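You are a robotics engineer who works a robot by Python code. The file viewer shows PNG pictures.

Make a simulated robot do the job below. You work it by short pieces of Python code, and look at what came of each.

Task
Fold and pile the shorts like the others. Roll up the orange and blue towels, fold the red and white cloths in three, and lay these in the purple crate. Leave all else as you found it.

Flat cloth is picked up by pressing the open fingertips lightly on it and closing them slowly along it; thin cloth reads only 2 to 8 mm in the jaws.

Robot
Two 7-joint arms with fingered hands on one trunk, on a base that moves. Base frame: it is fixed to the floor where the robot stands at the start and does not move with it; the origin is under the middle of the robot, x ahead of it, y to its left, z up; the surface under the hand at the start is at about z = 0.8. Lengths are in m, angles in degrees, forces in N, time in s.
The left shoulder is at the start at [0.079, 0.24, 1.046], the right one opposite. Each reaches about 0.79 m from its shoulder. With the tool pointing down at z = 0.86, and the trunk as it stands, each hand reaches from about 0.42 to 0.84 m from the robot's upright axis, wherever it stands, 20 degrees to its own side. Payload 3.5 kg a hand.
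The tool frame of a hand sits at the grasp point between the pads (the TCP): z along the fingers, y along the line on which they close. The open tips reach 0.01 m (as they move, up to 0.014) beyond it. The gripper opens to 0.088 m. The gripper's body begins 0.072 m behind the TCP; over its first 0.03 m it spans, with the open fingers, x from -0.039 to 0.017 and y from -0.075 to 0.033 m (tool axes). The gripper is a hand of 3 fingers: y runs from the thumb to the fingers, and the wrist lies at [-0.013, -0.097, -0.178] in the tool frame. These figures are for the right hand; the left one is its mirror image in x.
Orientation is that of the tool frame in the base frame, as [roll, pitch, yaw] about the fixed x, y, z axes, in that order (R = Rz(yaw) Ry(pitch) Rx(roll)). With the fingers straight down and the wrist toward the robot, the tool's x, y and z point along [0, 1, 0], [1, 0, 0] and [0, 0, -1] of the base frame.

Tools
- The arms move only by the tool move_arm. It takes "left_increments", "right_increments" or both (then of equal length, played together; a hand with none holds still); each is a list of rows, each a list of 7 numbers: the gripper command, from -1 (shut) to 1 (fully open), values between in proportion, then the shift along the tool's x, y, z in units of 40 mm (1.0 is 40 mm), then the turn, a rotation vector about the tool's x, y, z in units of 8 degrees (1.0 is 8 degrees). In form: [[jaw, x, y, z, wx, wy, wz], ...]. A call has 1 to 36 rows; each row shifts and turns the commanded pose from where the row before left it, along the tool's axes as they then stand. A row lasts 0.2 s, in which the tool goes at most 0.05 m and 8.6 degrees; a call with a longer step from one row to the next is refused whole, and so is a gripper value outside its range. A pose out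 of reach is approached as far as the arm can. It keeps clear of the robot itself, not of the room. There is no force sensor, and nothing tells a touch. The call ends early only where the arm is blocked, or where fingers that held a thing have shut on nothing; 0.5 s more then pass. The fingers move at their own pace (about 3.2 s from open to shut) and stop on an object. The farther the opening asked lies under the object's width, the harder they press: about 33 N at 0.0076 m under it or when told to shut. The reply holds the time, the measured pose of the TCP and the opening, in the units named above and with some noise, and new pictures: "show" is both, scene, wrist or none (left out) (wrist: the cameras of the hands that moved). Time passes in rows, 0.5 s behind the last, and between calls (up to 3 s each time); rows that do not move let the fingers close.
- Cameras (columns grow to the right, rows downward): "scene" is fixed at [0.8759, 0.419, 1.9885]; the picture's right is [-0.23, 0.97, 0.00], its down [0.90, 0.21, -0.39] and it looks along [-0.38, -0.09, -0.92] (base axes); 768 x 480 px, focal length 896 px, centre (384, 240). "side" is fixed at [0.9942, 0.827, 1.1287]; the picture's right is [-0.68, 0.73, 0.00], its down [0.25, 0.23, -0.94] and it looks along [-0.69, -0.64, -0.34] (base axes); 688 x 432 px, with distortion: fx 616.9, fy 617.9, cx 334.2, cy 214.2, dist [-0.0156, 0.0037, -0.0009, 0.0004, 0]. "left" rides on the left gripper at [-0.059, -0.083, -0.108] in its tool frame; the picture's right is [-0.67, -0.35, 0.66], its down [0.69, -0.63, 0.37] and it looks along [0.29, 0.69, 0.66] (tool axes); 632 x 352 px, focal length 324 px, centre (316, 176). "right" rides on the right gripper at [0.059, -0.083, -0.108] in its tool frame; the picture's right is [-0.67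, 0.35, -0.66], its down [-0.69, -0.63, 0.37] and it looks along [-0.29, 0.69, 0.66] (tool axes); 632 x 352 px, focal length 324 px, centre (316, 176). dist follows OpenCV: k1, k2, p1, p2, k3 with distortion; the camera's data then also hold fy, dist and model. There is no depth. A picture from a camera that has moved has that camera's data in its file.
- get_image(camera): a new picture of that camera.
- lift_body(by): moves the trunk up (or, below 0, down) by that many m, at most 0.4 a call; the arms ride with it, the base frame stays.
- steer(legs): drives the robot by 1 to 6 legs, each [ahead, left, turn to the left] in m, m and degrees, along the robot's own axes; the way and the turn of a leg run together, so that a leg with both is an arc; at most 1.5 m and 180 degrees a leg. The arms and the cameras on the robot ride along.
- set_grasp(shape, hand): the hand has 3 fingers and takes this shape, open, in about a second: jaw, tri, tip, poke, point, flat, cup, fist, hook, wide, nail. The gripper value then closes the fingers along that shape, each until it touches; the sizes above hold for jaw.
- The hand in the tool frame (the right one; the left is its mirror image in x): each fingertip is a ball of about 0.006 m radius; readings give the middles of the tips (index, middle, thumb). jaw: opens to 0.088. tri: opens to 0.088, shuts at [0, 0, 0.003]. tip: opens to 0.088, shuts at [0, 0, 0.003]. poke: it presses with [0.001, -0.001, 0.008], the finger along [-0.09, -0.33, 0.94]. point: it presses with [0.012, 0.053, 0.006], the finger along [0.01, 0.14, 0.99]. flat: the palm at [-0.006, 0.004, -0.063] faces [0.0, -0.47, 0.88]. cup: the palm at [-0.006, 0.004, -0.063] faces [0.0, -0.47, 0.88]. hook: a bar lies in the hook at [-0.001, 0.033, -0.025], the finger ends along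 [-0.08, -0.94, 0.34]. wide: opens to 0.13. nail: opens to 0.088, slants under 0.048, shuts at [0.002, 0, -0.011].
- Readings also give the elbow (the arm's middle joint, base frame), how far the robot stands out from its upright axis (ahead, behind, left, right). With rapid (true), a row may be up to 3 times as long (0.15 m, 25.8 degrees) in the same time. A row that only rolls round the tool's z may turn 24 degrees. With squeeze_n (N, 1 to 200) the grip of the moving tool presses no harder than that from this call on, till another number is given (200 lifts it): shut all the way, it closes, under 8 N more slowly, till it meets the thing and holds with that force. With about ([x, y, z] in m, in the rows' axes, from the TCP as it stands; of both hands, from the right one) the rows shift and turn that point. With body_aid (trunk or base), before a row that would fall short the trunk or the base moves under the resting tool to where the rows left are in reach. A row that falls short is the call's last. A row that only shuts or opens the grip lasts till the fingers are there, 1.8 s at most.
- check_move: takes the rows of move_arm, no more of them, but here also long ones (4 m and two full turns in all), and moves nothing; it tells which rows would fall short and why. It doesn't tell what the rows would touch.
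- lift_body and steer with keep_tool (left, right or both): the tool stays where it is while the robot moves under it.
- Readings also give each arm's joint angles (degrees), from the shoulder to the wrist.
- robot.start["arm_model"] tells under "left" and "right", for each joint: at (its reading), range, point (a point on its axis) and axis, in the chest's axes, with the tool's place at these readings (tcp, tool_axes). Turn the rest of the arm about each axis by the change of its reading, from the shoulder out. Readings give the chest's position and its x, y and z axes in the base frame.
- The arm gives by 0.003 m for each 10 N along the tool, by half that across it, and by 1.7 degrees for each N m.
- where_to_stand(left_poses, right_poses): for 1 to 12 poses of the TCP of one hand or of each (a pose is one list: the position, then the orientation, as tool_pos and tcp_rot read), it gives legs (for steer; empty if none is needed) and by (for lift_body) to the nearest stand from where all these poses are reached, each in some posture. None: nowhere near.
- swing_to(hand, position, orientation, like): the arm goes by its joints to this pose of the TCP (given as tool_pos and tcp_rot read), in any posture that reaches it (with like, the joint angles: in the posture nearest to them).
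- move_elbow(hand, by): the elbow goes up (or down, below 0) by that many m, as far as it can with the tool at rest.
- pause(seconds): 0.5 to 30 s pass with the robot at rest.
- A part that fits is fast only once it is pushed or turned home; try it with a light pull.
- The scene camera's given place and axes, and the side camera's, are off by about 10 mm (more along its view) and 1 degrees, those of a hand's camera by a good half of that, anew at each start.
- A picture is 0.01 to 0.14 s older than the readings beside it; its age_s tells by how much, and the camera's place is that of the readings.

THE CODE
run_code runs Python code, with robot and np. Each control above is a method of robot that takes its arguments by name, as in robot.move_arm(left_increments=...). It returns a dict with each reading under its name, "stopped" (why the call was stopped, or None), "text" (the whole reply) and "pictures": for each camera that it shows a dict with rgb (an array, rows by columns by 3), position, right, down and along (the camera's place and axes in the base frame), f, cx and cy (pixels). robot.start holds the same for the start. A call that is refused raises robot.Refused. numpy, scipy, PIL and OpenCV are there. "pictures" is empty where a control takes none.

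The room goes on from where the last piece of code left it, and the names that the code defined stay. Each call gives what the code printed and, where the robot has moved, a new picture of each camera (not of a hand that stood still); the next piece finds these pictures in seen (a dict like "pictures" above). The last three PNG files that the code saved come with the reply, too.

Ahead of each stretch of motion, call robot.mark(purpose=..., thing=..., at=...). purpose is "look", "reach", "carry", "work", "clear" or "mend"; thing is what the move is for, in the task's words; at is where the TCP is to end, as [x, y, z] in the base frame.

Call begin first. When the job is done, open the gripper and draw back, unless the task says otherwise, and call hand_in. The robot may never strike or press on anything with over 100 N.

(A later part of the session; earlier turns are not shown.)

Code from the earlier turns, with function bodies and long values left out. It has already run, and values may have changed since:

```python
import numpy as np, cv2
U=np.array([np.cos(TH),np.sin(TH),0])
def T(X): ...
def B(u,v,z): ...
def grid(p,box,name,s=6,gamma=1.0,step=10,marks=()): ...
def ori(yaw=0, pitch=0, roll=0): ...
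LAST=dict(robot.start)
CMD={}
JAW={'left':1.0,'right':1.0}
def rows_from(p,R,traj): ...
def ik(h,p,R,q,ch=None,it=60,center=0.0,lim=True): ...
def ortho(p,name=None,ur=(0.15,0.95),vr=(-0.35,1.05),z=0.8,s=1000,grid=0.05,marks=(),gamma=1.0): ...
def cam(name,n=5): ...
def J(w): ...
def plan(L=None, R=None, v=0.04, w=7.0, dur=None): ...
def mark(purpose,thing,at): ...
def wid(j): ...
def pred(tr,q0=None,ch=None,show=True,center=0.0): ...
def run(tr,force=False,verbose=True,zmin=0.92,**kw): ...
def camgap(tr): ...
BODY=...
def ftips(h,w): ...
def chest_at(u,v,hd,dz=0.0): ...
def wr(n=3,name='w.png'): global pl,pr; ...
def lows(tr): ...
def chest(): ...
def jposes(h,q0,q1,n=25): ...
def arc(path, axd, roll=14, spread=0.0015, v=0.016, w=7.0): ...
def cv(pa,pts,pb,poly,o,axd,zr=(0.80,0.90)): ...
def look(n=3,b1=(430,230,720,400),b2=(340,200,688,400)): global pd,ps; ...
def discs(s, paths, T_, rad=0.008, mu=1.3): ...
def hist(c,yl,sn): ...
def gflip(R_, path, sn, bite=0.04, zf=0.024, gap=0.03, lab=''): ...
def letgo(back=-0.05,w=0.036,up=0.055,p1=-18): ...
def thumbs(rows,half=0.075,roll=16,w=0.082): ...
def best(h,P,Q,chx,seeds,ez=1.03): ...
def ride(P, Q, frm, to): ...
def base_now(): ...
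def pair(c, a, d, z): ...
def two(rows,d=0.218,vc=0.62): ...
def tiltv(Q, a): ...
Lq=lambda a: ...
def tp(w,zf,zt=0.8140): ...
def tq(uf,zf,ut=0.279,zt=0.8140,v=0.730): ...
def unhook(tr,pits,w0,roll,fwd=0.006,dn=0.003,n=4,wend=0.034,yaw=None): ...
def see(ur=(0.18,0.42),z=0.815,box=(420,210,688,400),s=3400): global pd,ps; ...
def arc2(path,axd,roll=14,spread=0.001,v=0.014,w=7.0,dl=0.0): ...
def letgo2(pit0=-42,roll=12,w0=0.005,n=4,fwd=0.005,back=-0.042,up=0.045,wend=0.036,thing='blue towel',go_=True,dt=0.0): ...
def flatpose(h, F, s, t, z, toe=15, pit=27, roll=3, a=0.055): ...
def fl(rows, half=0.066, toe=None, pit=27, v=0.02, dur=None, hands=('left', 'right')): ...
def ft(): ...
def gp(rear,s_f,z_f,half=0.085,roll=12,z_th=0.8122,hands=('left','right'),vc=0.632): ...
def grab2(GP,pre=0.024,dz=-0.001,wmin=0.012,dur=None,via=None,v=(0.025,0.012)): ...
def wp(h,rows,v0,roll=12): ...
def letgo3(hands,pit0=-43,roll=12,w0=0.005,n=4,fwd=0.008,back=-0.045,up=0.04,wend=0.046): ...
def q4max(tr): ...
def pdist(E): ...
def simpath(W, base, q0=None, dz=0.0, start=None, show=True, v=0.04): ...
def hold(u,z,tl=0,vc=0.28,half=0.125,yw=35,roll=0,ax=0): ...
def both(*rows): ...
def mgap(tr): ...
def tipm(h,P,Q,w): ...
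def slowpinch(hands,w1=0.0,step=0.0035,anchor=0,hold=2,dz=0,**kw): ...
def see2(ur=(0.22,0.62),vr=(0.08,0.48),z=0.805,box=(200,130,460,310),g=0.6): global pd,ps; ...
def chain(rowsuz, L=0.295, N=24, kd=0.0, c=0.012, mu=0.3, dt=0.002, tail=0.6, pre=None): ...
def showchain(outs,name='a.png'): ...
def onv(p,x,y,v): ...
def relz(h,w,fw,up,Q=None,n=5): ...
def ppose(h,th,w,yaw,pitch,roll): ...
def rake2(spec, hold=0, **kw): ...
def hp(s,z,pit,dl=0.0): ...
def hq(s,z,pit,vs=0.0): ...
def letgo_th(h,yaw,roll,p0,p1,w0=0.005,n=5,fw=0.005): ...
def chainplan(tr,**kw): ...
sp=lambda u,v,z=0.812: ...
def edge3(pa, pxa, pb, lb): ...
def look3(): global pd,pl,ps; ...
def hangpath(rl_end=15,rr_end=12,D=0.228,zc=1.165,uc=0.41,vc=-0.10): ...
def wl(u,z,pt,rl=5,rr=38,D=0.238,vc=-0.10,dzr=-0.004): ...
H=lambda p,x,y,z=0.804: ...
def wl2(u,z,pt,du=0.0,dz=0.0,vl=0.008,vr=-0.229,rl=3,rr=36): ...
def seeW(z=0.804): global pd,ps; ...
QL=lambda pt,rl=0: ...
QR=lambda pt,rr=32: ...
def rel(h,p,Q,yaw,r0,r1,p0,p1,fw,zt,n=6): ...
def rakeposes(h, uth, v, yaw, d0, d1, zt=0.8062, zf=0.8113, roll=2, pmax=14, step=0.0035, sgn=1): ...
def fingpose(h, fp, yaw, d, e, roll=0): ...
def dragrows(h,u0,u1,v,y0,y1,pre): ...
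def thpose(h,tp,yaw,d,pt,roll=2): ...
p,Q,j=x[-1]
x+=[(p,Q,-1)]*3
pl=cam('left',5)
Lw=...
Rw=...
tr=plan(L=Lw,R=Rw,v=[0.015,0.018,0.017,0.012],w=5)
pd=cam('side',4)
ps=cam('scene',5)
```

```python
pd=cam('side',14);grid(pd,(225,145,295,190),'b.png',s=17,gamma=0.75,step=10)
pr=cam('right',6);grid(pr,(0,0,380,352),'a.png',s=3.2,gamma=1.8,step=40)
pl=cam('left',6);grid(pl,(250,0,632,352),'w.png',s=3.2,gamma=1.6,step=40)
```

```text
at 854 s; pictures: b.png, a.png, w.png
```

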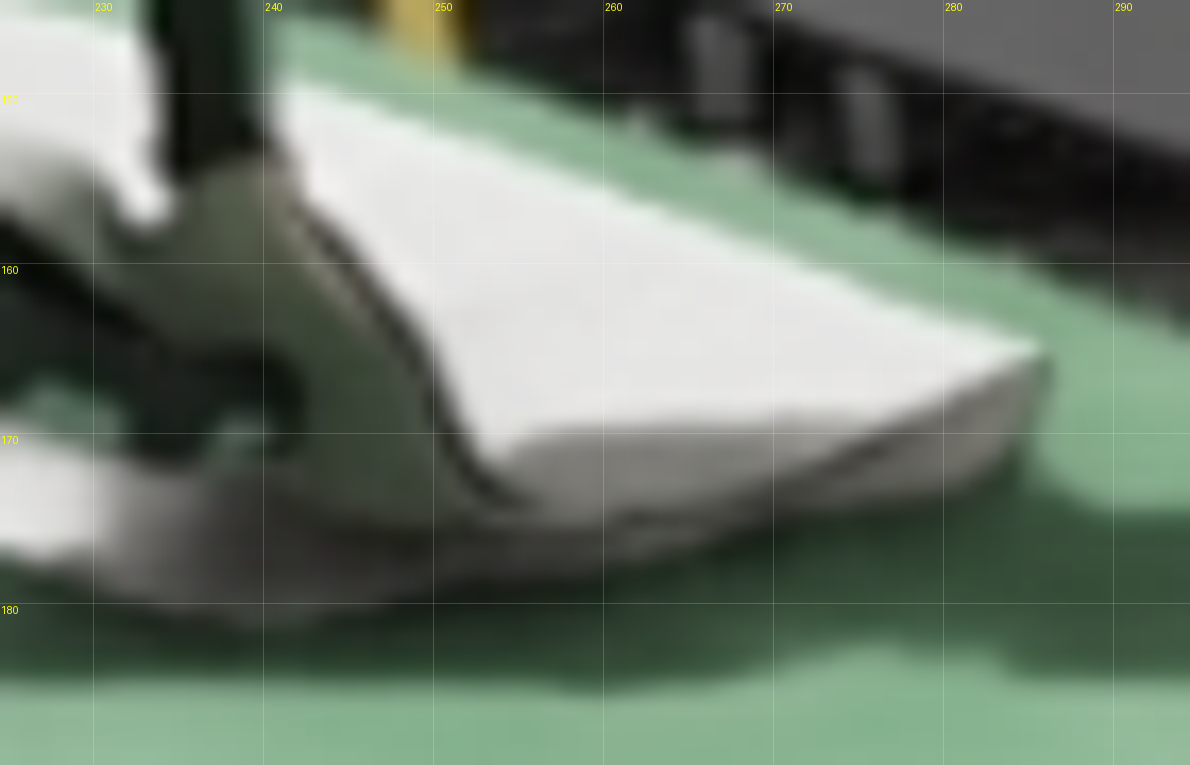

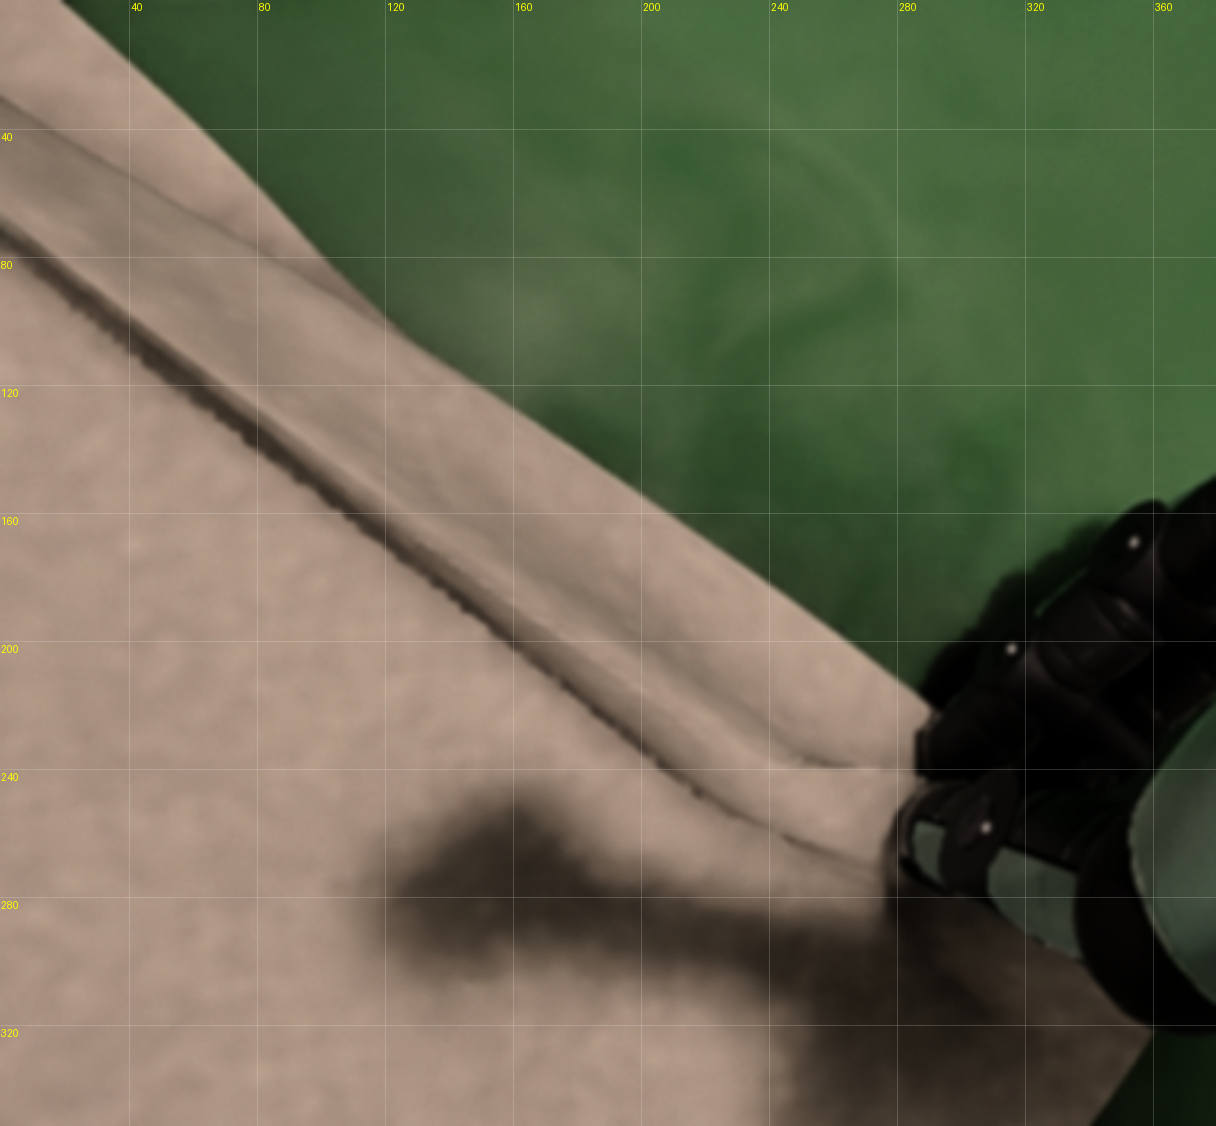

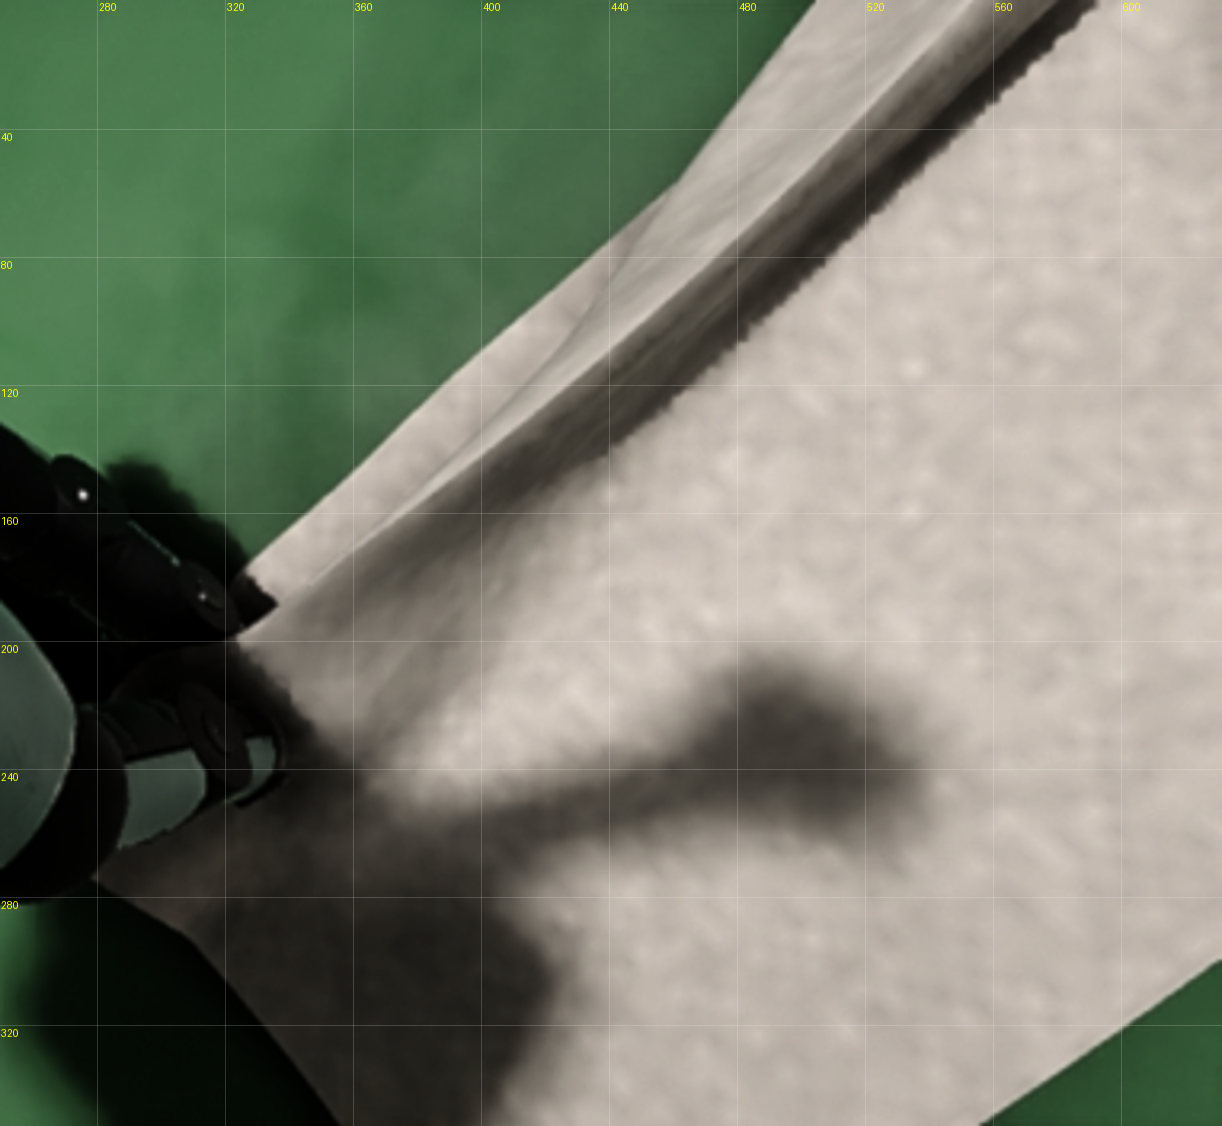

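```python
def rel2(h,yaw,roll,p0,p1,du,zs,ws):
    p,Q=CMD[h];t0=p+Q@ftips(h,0.0)[2];n=len(du);x=[]
    for k in range(n):
        Qk=ori(yaw,p0+(p1-p0)*min(1,(k+1)/(n-1)),roll);t=t0+U*du[k];t[2]=zs[k]
        x.append((t-Qk@ftips(h,ws[k])[2],Qk,J(0.046)))
    return x
ws=[0.002,0.007,0.012,0.018,0.023,0.029,0.034,0.04]
tr={'left':rel2('left',-3,-5,-29,10,[0,0,0.001,0.004,0.009,0.015,0.021,0.026],[0.826,0.825,0.824,0.823,0.822,0.822,0.823,0.826],ws),
    'right':rel2('right',3,6,-29,10,[-0.002,-0.005,-0.007,-0.005,0.001,0.008,0.015,0.022],[0.828,0.827,0.826,0.824,0.8225,0.822,0.823,0.826],ws)}
pL,pR=T(tr['left'][-1][0]),T(tr['right'][-1][0]);print(pL,pR)
tr=chainplan(tr,L=[((pL[0]+0.002,-0.018,0.862),ori(-3,10,-6),J(0.046))],R=[((pR[0]+0.002,-0.212,0.862),ori(3,10,6),J(0.046))],v=0.018)
print(len(tr['left']),round(mgap(tr),3),q4max(tr),lows(tr));pred(tr)
mark('clear','white cloth',(pL[0],-0.018,0.862))
r=run(tr,force=True)
wr();pd=cam('side',6);grid(pd,(160,120,300,200),'b.png',s=8.5,gamma=1.2,step=20)
ps=cam('scene',5);ortho(ps,'a.png',(0.14,0.40),(-0.29,0.06),0.810,3300,gamma=1.3,grid=0.02)
```

```text
[ 0.358  -0.019   0.8325] [ 0.374  -0.211   0.8325]
11 0.042 {'left': np.float64(84.8), 'right': np.float64(84.3)} {'left': np.float64(0.8124), 'right': np.float64(0.8136)}
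 pred left q [80, 35, -51, 84, 57, -85, 87] el end [0.08 0.25 0.97] min z 0.96 v 0.21..0.26 err 0.0002
 pred right q [77, 47, -50, 82, 64, -70, 68] el end [ 0.03 -0.43  0.99] min z 0.97 v -0.43..-0.37 err 0.0002
t 857.6 base [-0.327  -0.0376] -10.8 chest [-0.2753 -0.0409  1.059 ]
  left [ 0.359  -0.0177  0.8623] err mm [-1.   0.3  0.3] 0.4 deg w 0.0448 tipz [0.8595 0.8579 0.848 ] q [79, 34, -51, 85, 57, -86, 88] el [0.07 0.26 0.97]
  right [ 0.3753 -0.2119  0.8623] err mm [-0.7  0.1  0.3] 0.3 deg w 0.0448 tipz [0.8581 0.8573 0.8485] q [76, 47, -48, 83, 64, -71, 68] el [ 0.02 -0.43  0.98]
at 858 s; pictures: scene, right, left, side, w.png, b.png, a.png
```

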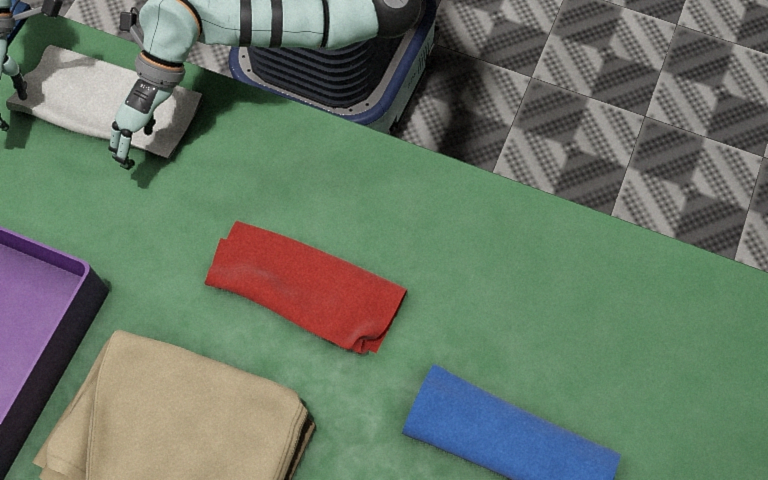

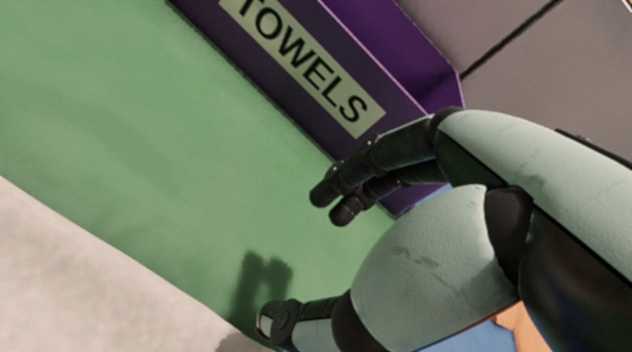

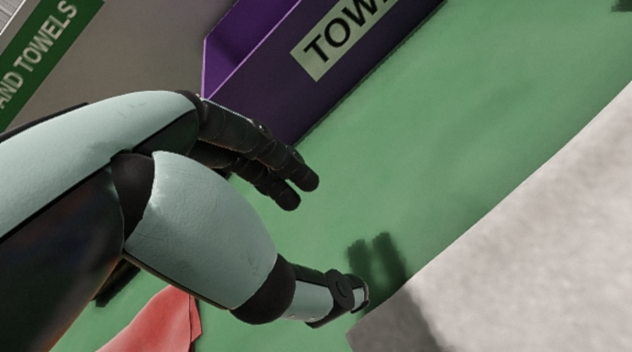

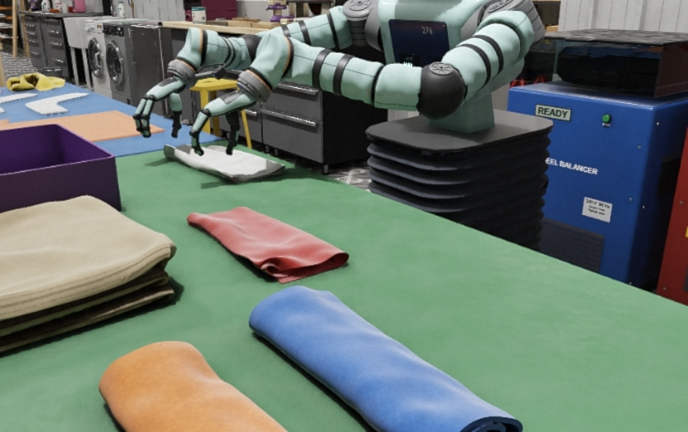

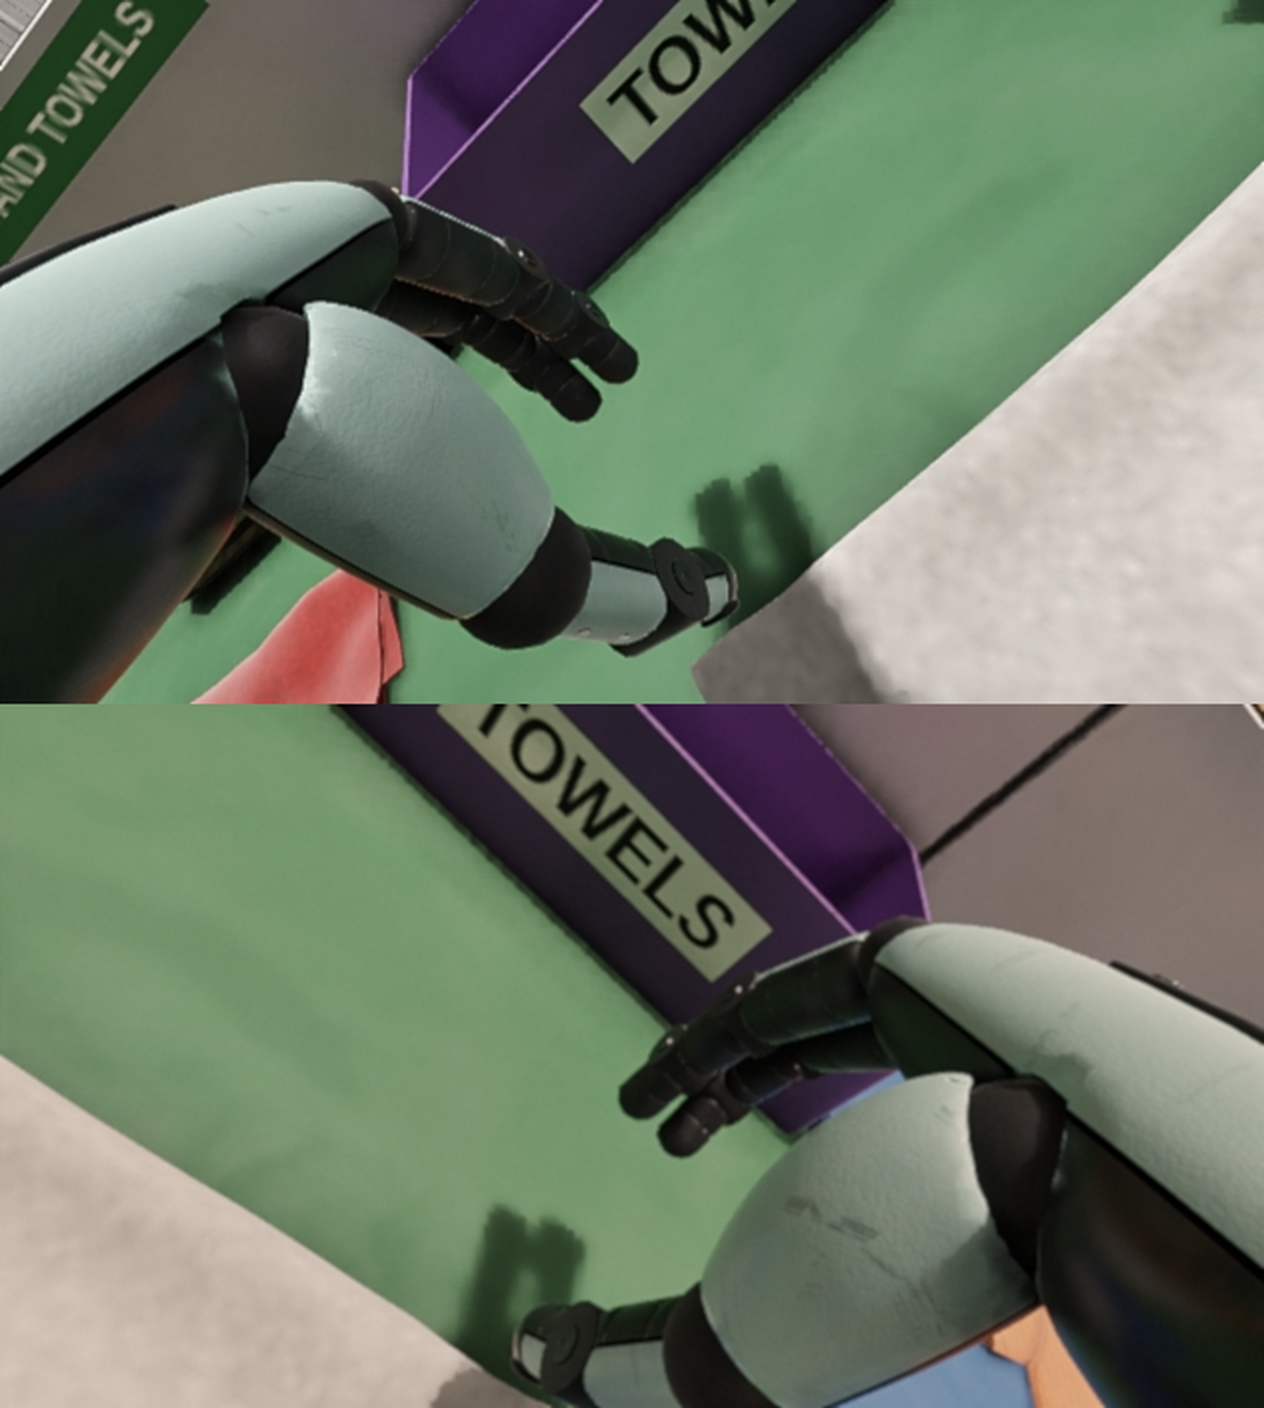

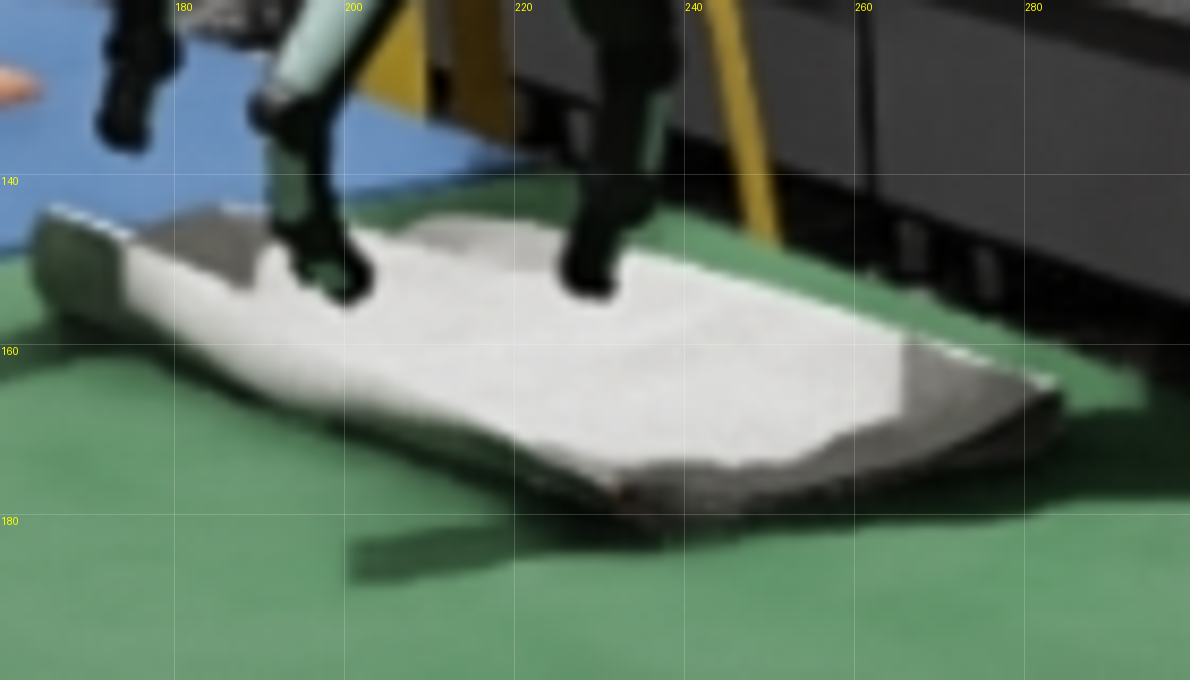

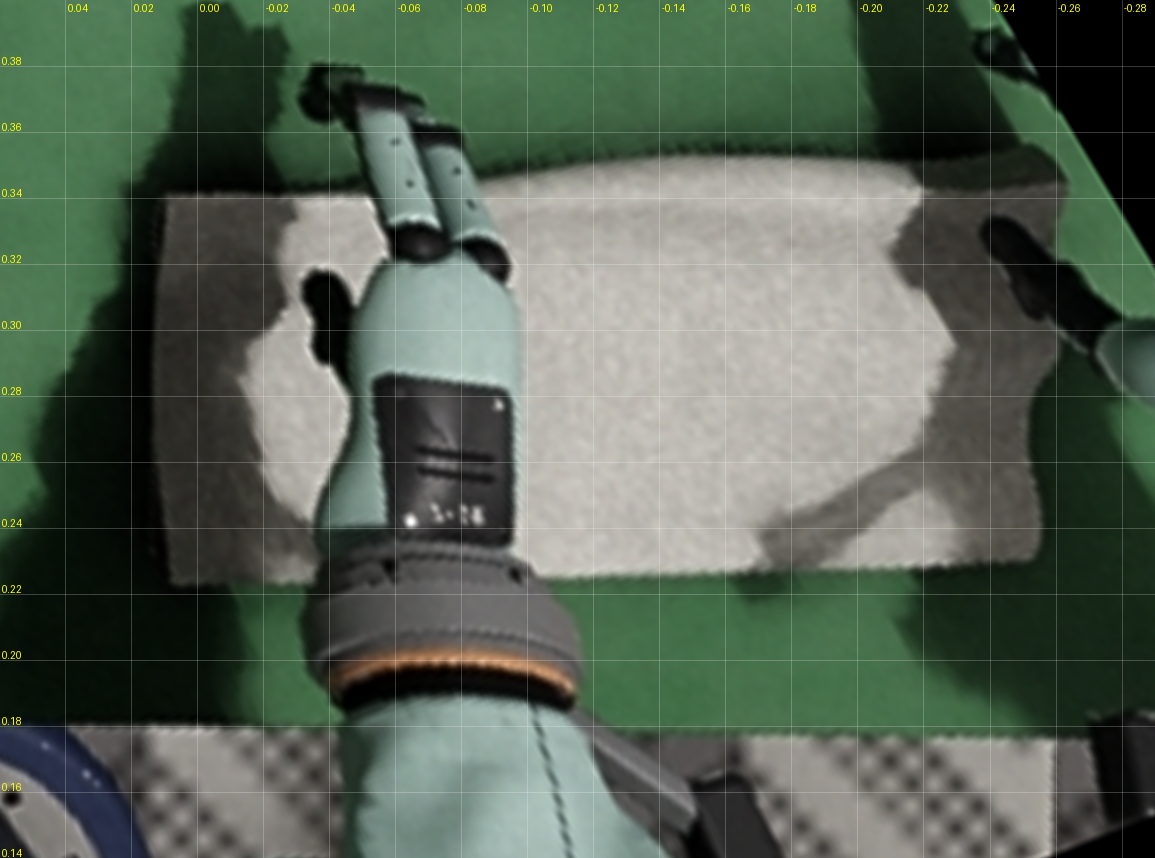

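```python
# castor position from the earlier left-wrist picture
Qo=ori(-6,27.2,-2);po=B(0.1575,-0.0171,0.8002)
o=po+Qo@np.array([-0.059,-0.083,-0.108]);rt=Qo@np.array([-0.67,-0.35,0.66]);dn=Qo@np.array([0.69,-0.63,0.37]);al=Qo@np.array([0.29,0.69,0.66])
for name,(x,y),z in (('castor1',(560,185),0.07),('castor2',(541,203),0.07),('legfoot',(515,170),0.15),('bar',(400,290),0.15)):
    d=al+rt*(x-316)/324+dn*(y-176)/324;print(name,T(o+d*(z-o[2])/d[2]).round(3))
print(BODY.round(3))
for base in ((0.0,-0.05,-10.8),(0.0,-0.12,-8.4),(0.0,-0.05,-15),(-0.03,-0.12,-8.4)):
  for P,pt in (((0.84,0.90),28),((0.80,0.83),22)):
    o_=[]
    for h,v,yw,rl in (('left',-0.052,-4,-6),('right',-0.219,4,6)):
        q,e,el,m=ik(h,B(P[0],v,P[1]),ori(yw,pt,rl),np.array(LAST[h+'_joint angles'],float),chest_at(*base,0),it=80);o_.append((int(q[3]),round(float(e),3),T(el).round(2).tolist()))
    print(base,P,o_)
```

```text
castor1 [ 0.837 -0.366  0.07 ]
castor2 [ 0.833 -0.293  0.07 ]
legfoot [ 0.914 -0.323  0.15 ]
bar [0.859 0.189 0.15 ]
[[ 0.005  0.006  0.003  0.006]
 [-0.009  0.006  0.003  0.006]
 [ 0.    -0.007  0.003  0.006]
 [ 0.01   0.022 -0.012  0.009]
 [-0.014  0.022 -0.012  0.009]
 [ 0.01   0.033 -0.035  0.01 ]
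 [-0.014  0.033 -0.035  0.01 ]
 [ 0.01   0.022 -0.075  0.012]
 [-0.016  0.022 -0.075  0.012]
 [ 0.    -0.022 -0.012  0.009]
 [ 0.    -0.033 -0.045  0.013]
 [ 0.    -0.035 -0.075  0.02 ]
 [-0.01  -0.065 -0.12   0.043]
 [ 0.062 -0.086 -0.115  0.028]
 [-0.013 -0.097 -0.178  0.058]]
(0.0, -0.05, -10.8) (0.84, 0.9) [(25, 0.0, [0.41, 0.11, 1.02]), (36, 0.0, [0.4, -0.33, 1.01])]
(0.0, -0.05, -10.8) (0.8, 0.83) [(42, 0.0, [0.41, 0.15, 0.98]), (49, 0.0, [0.38, -0.37, 0.97])]
(0.0, -0.12, -8.4) (0.84, 0.9) [(34, 0.0, [0.41, 0.1, 1.02]), (38, 0.0, [0.41, -0.37, 1.01])]
(0.0, -0.12, -8.4) (0.8, 0.83) [(48, 0.0, [0.4, 0.14, 0.98]), (51, 0.0, [0.4, -0.4, 0.97])]
(0.0, -0.05, -15) (0.84, 0.9) [(42, 0.0, [0.43, 0.15, 1.01]), (11, 0.004, [0.38, -0.28, 1.04])]
(0.0, -0.05, -15) (0.8, 0.83) [(53, 0.0, [0.42, 0.17, 0.97]), (37, 0.0, [0.37, -0.34, 0.98])]
(-0.03, -0.12, -8.4) (0.84, 0.9) [(15, 0.026, [0.38, 0.06, 1.04]), (15, 0.02, [0.38, -0.32, 1.04])]
(-0.03, -0.12, -8.4) (0.8, 0.83) [(21, 0.0, [0.37, 0.07, 1.0]), (28, 0.0, [0.38, -0.35, 0.99])]
at 858 s; pictures: none, as the robot has not moved
```

```python
bu,bv=T([*LAST['robot x, y, heading'][:2],0])[:2]
for z in (0.15,0.22,0.30):
    print(z,[(H(ps,x,y,z)[:2]-np.array([bu,bv])).round(3).tolist() for x,y in ((229,60),(245,83),(345,122),(375,120),(400,95),(436,28))])
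grid(ps,(200,0,480,150),'a.png',s=4.4,gamma=0.7,step=20)
```

```text
0.15 [[0.116, -0.232], [0.161, -0.169], [0.171, 0.096], [0.14, 0.159], [0.055, 0.189], [-0.157, 0.201]]
0.22 [[0.155, -0.202], [0.198, -0.14], [0.208, 0.114], [0.178, 0.175], [0.096, 0.204], [-0.108, 0.216]]
0.3 [[0.199, -0.166], [0.24, -0.108], [0.249, 0.135], [0.221, 0.193], [0.142, 0.221], [-0.052, 0.232]]
at 858 s; pictures: a.png
```

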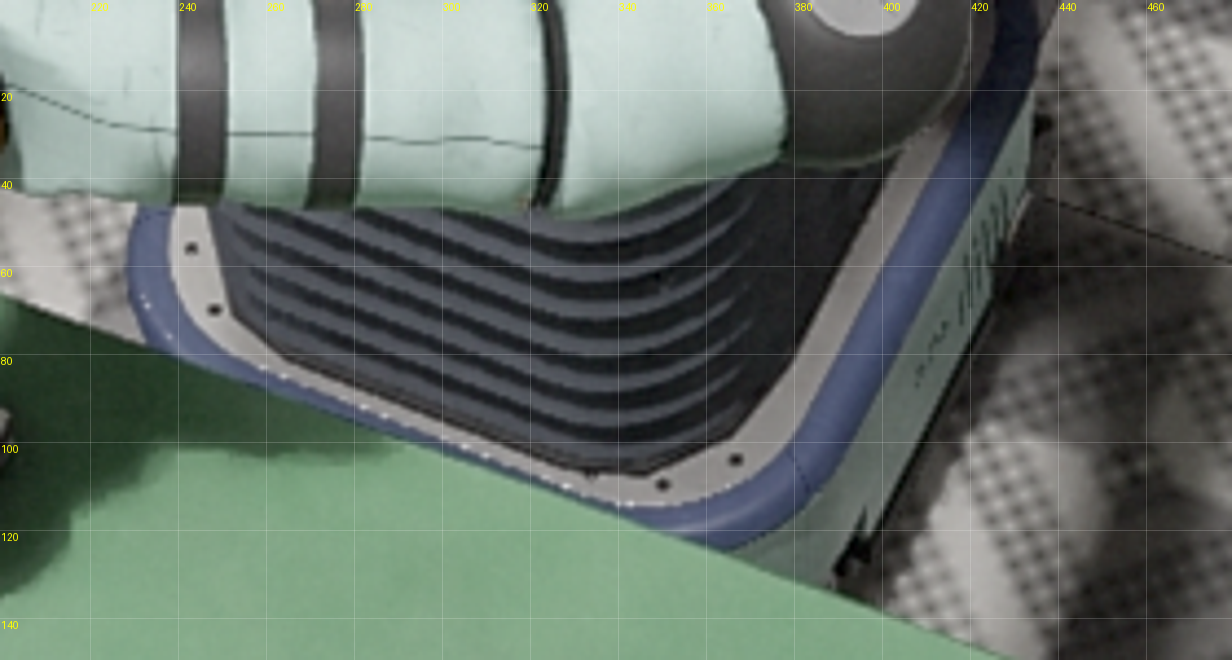

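```python
SP={'left':(0.275,-0.038,-4),'right':(0.280,-0.205,4)}
st={h:fingpose(h,(u,v,0.8105),yw,0.058,-3,5) for h,(u,v,yw) in SP.items()}
a,b=T(st['left'][0]),T(st['right'][0])
tr=plan(L=[(a+np.array([0.008,0,0.034]),st['left'][1],st['left'][2]),(a,st['left'][1],st['left'][2])],R=[(b+np.array([0.008,0,0.034]),st['right'][1],st['right'][2]),(b,st['right'][1],st['right'][2])],v=[0.025,0.012])
for h,(u,v,yw) in SP.items():
    tr[h]=list(tr[h])+[fingpose(h,(u,v,0.8100),yw,d,e,5) for d,e in ((0.054,-2.5),(0.050,-2.6),(0.046,-2.7),(0.042,-2.8),(0.038,-3),(0.034,-3))]
print(len(tr['left']),round(mgap(tr),3),camgap(tr).min().round(3),q4max(tr));pred(tr)
print([T(p+Q@ftips('left',wid(j))[2])[[0,2]].round(3).tolist() for p,Q,j in tr['left']])
mark('reach','white cloth',tuple(a))
r=run(tr,force=True,squeeze_n=25)
wr();pd=cam('side',6);grid(pd,(180,120,310,200),'b.png',s=9,gamma=1.0,step=20)
```

```text
16 0.02 0.076 {'left': np.float64(104.8), 'right': np.float64(110.5)}
 pred left q [72, 34, -55, 102, 59, -100, 103] el end [0.06 0.27 0.93] min z 0.93 v 0.25..0.27 err 0.0002
 pred right q [66, 54, -51, 108, 63, -82, 85] el end [-0.01 -0.47  0.96] min z 0.96 v -0.48..-0.43 err 0.0002
[[0.325, 0.855], [0.307, 0.854], [0.284, 0.852], [0.259, 0.849], [0.238, 0.846], [0.226, 0.842], [0.223, 0.835], [0.22, 0.824], [0.218, 0.812], [0.217, 0.807], [0.221, 0.808], [0.225, 0.808], [0.229, 0.808], [0.233, 0.808], [0.237, 0.808], [0.241, 0.808]]
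t 862.0 base [-0.327  -0.0375] -10.8 chest [-0.2766 -0.0409  1.0593]
  left [ 0.2576 -0.039   0.8123] err mm [-0.4 -0.4  0.8] 0.3 deg w 0.0221 tipz [0.8054 0.804  0.8024] q [72, 34, -54, 102, 60, -101, 103] el [0.06 0.27 0.94]
  right [ 0.2622 -0.2045  0.8122] err mm [-0.8 -0.1  0.7] 0.4 deg w 0.0211 tipz [0.8035 0.8035 0.8019] q [66, 55, -51, 108, 63, -82, 86] el [-0.02 -0.47  0.96]
at 862 s; pictures: scene, right, left, side, w.png, b.png
```

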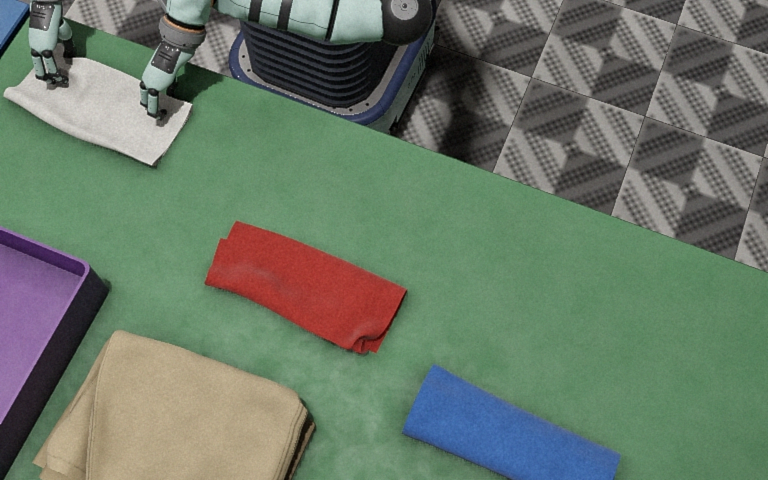

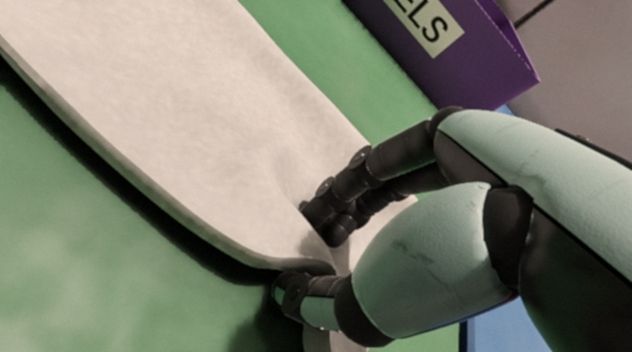

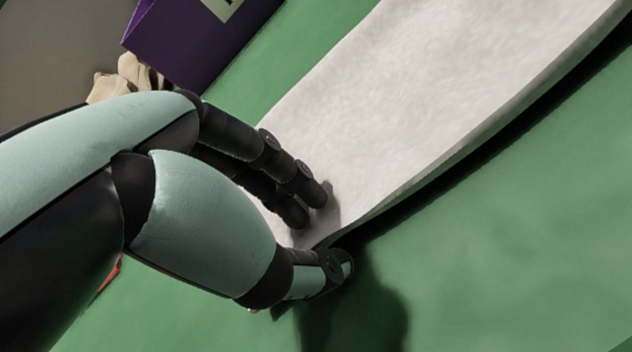

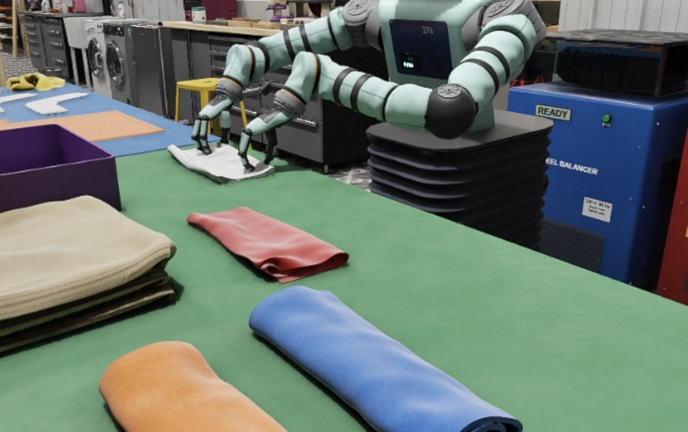

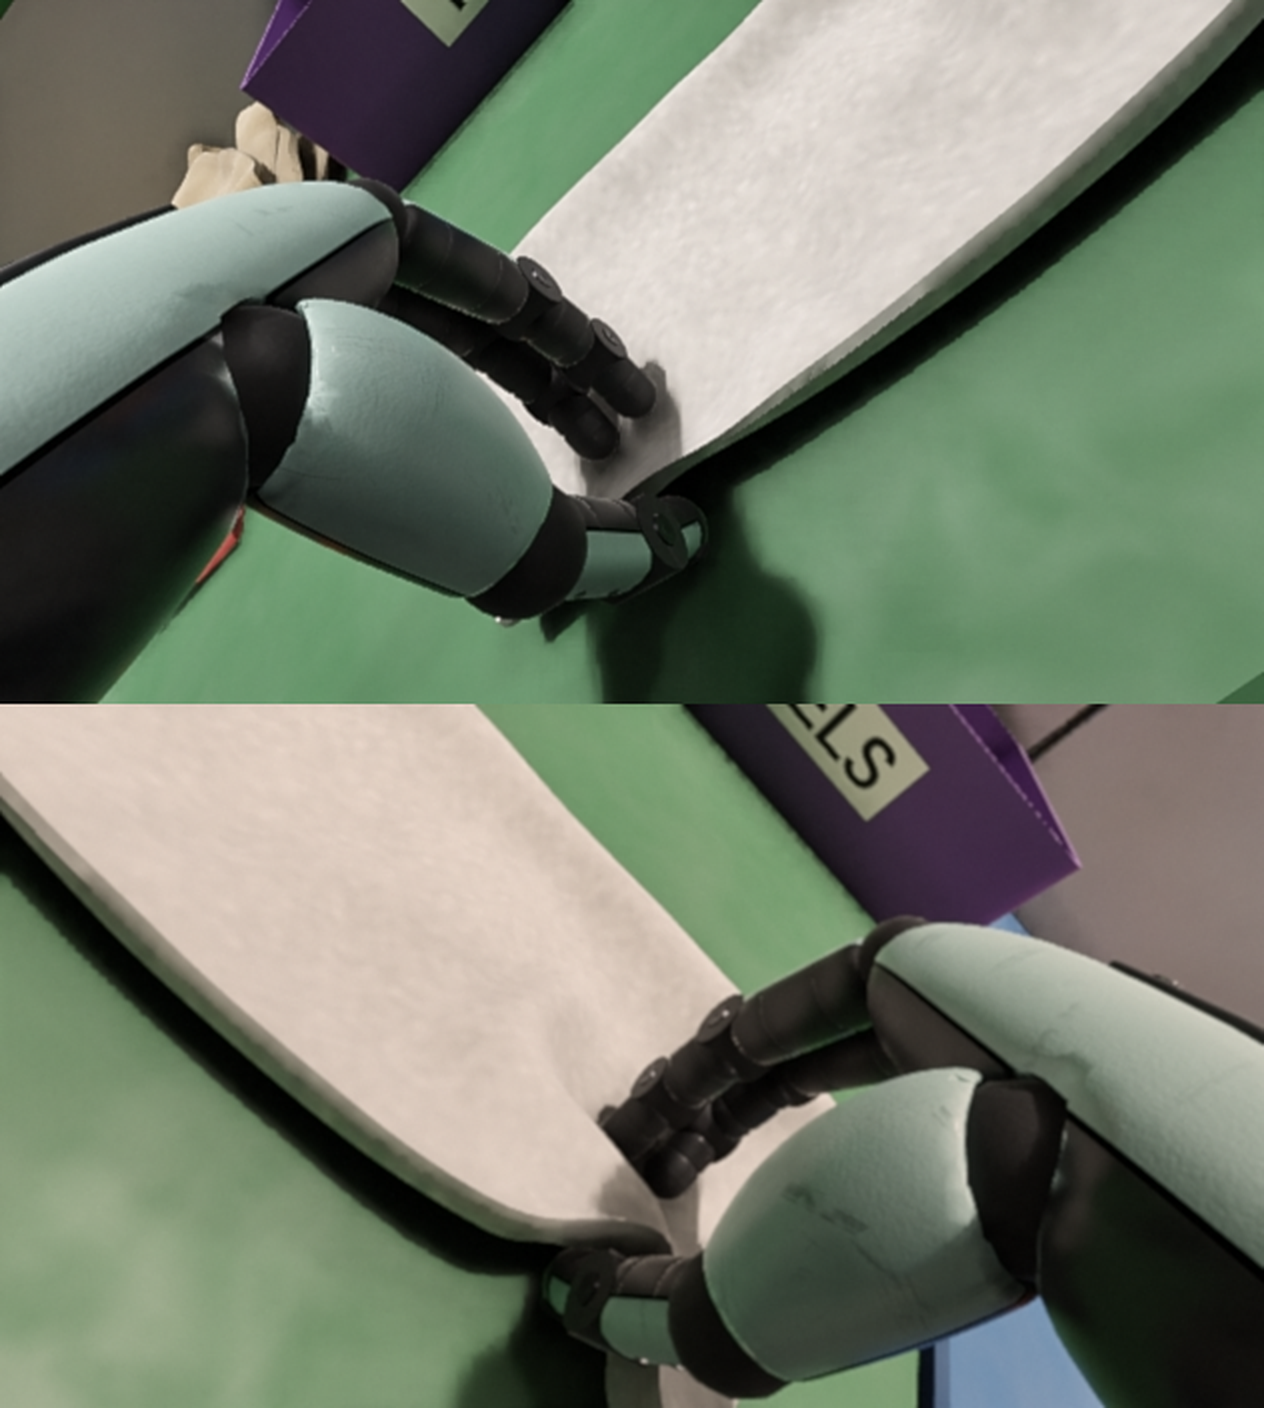

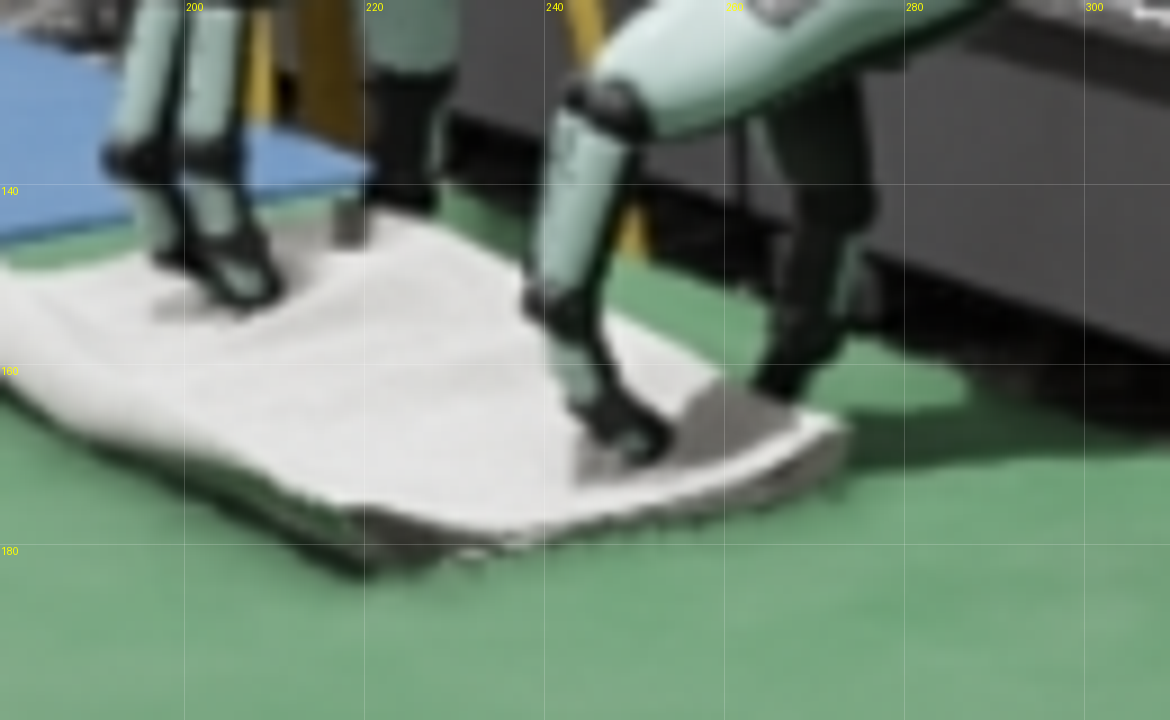

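```python
xl=[fingpose('left',(0.279,-0.038,0.8165),-4,0.038,-12,4),fingpose('left',(0.286,-0.038,0.817),-4,0.045,-11,4),fingpose('left',(0.291,-0.038,0.814),-4,0.050,-7,3),fingpose('left',(0.291,-0.038,0.8066),-4,0.050,2.5,3)]
xl+=[fingpose('left',(0.291,-0.038,0.8064),-4,d,e,3) for d,e in ((0.050,2.5),(0.046,2.7),(0.042,3),(0.038,3.3),(0.034,3.7),(0.030,4.2),(0.026,5))]
xr=[CMD['right']+(JAW['right'],)]*6+[fingpose('right',(0.280,-0.205,0.8075),4,d,e,4) for d,e in ((0.034,2),(0.034,2),(0.034,2),(0.030,2.4),(0.026,3))]
tr={'left':xl,'right':[tuple(x) for x in xr]}
print(round(mgap(tr),3),camgap(tr).min().round(3))
mark('work','white cloth',tuple(T(xl[-1][0])))
r=run(tr,force=True)
wr();pd=cam('side',6);grid(pd,(170,120,300,200),'b.png',s=9,gamma=1.0,step=20)
```

```text
0.013 0.069
Traceback (most recent call last):
  File "code377", line 7, in <module>
    r=run(tr,force=True)
  File "code124", line 7, in run
    return _run0(tr,force,verbose,**kw)
  File "code21", line 46, in run
    r=robot.move_arm(**{h+'_increments':rows_from(*CMD[h],x[a:b]) for h,x in tr.items()},**kw)
Refused: row 1 steps farther than a row can; nothing moved
at 862 s; pictures: scene, side
```

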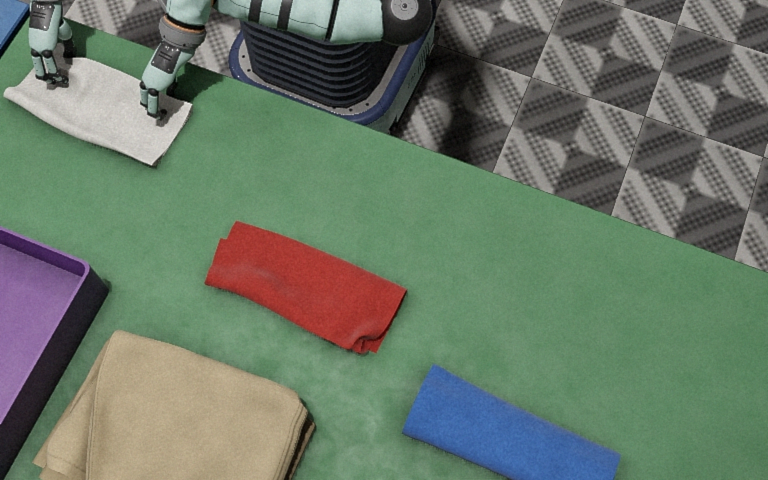

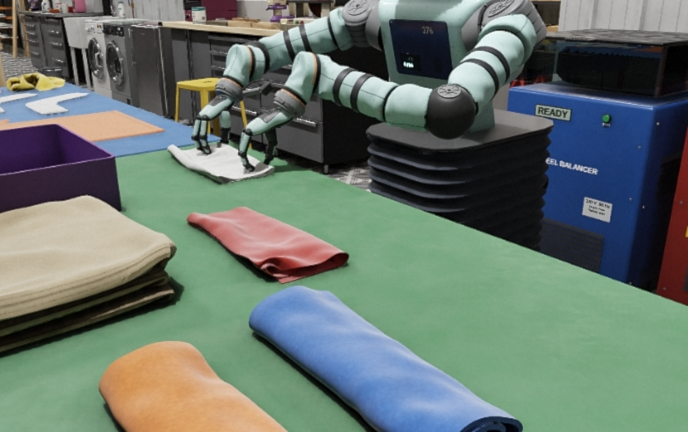

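```python
xl=[fingpose('left',(0.278,-0.038,0.8155),-4,0.038,-9,4),fingpose('left',(0.286,-0.038,0.817),-4,0.045,-10,4),fingpose('left',(0.291,-0.038,0.812),-4,0.050,-4,3),fingpose('left',(0.291,-0.038,0.8066),-4,0.050,2.2,3)]
xl+=[fingpose('left',(0.291,-0.038,0.8064),-4,d,e,3) for d,e in ((0.050,2.5),(0.046,2.7),(0.042,3),(0.038,3.3),(0.034,3.7),(0.030,4.2),(0.026,5))]
tr={'left':xl,'right':[tuple(x) for x in xr]}
print([np.linalg.norm(np.array(rows_from(*CMD[h],tr[h]))[:,4:],axis=1).max()*8 for h in tr])
r=run(tr,force=True)
wr();pd=cam('side',6);grid(pd,(170,120,300,200),'b.png',s=9,gamma=1.0,step=20)
```

```text
[np.float64(6.208312621610044), np.float64(5.098957275423245)]
t 864.7 base [-0.3271 -0.0376] -10.8 chest [-0.2768 -0.0409  1.0593]
  left [ 0.2785 -0.0391  0.8114] err mm [ 0.2 -0.2  1.5] 0.3 deg w 0.0099 tipz [0.8033 0.8039 0.8061] q [76, 31, -53, 91, 68, -102, 97] el [0.07 0.25 0.95]
  right [ 0.2657 -0.2045  0.8121] err mm [-1.5 -0.4  1.5] 0.3 deg w 0.0122 tipz [0.8046 0.8026 0.8055] q [69, 54, -52, 104, 71, -85, 83] el [-0.01 -0.46  0.97]
at 865 s; pictures: scene, right, left, side, w.png, b.png
```

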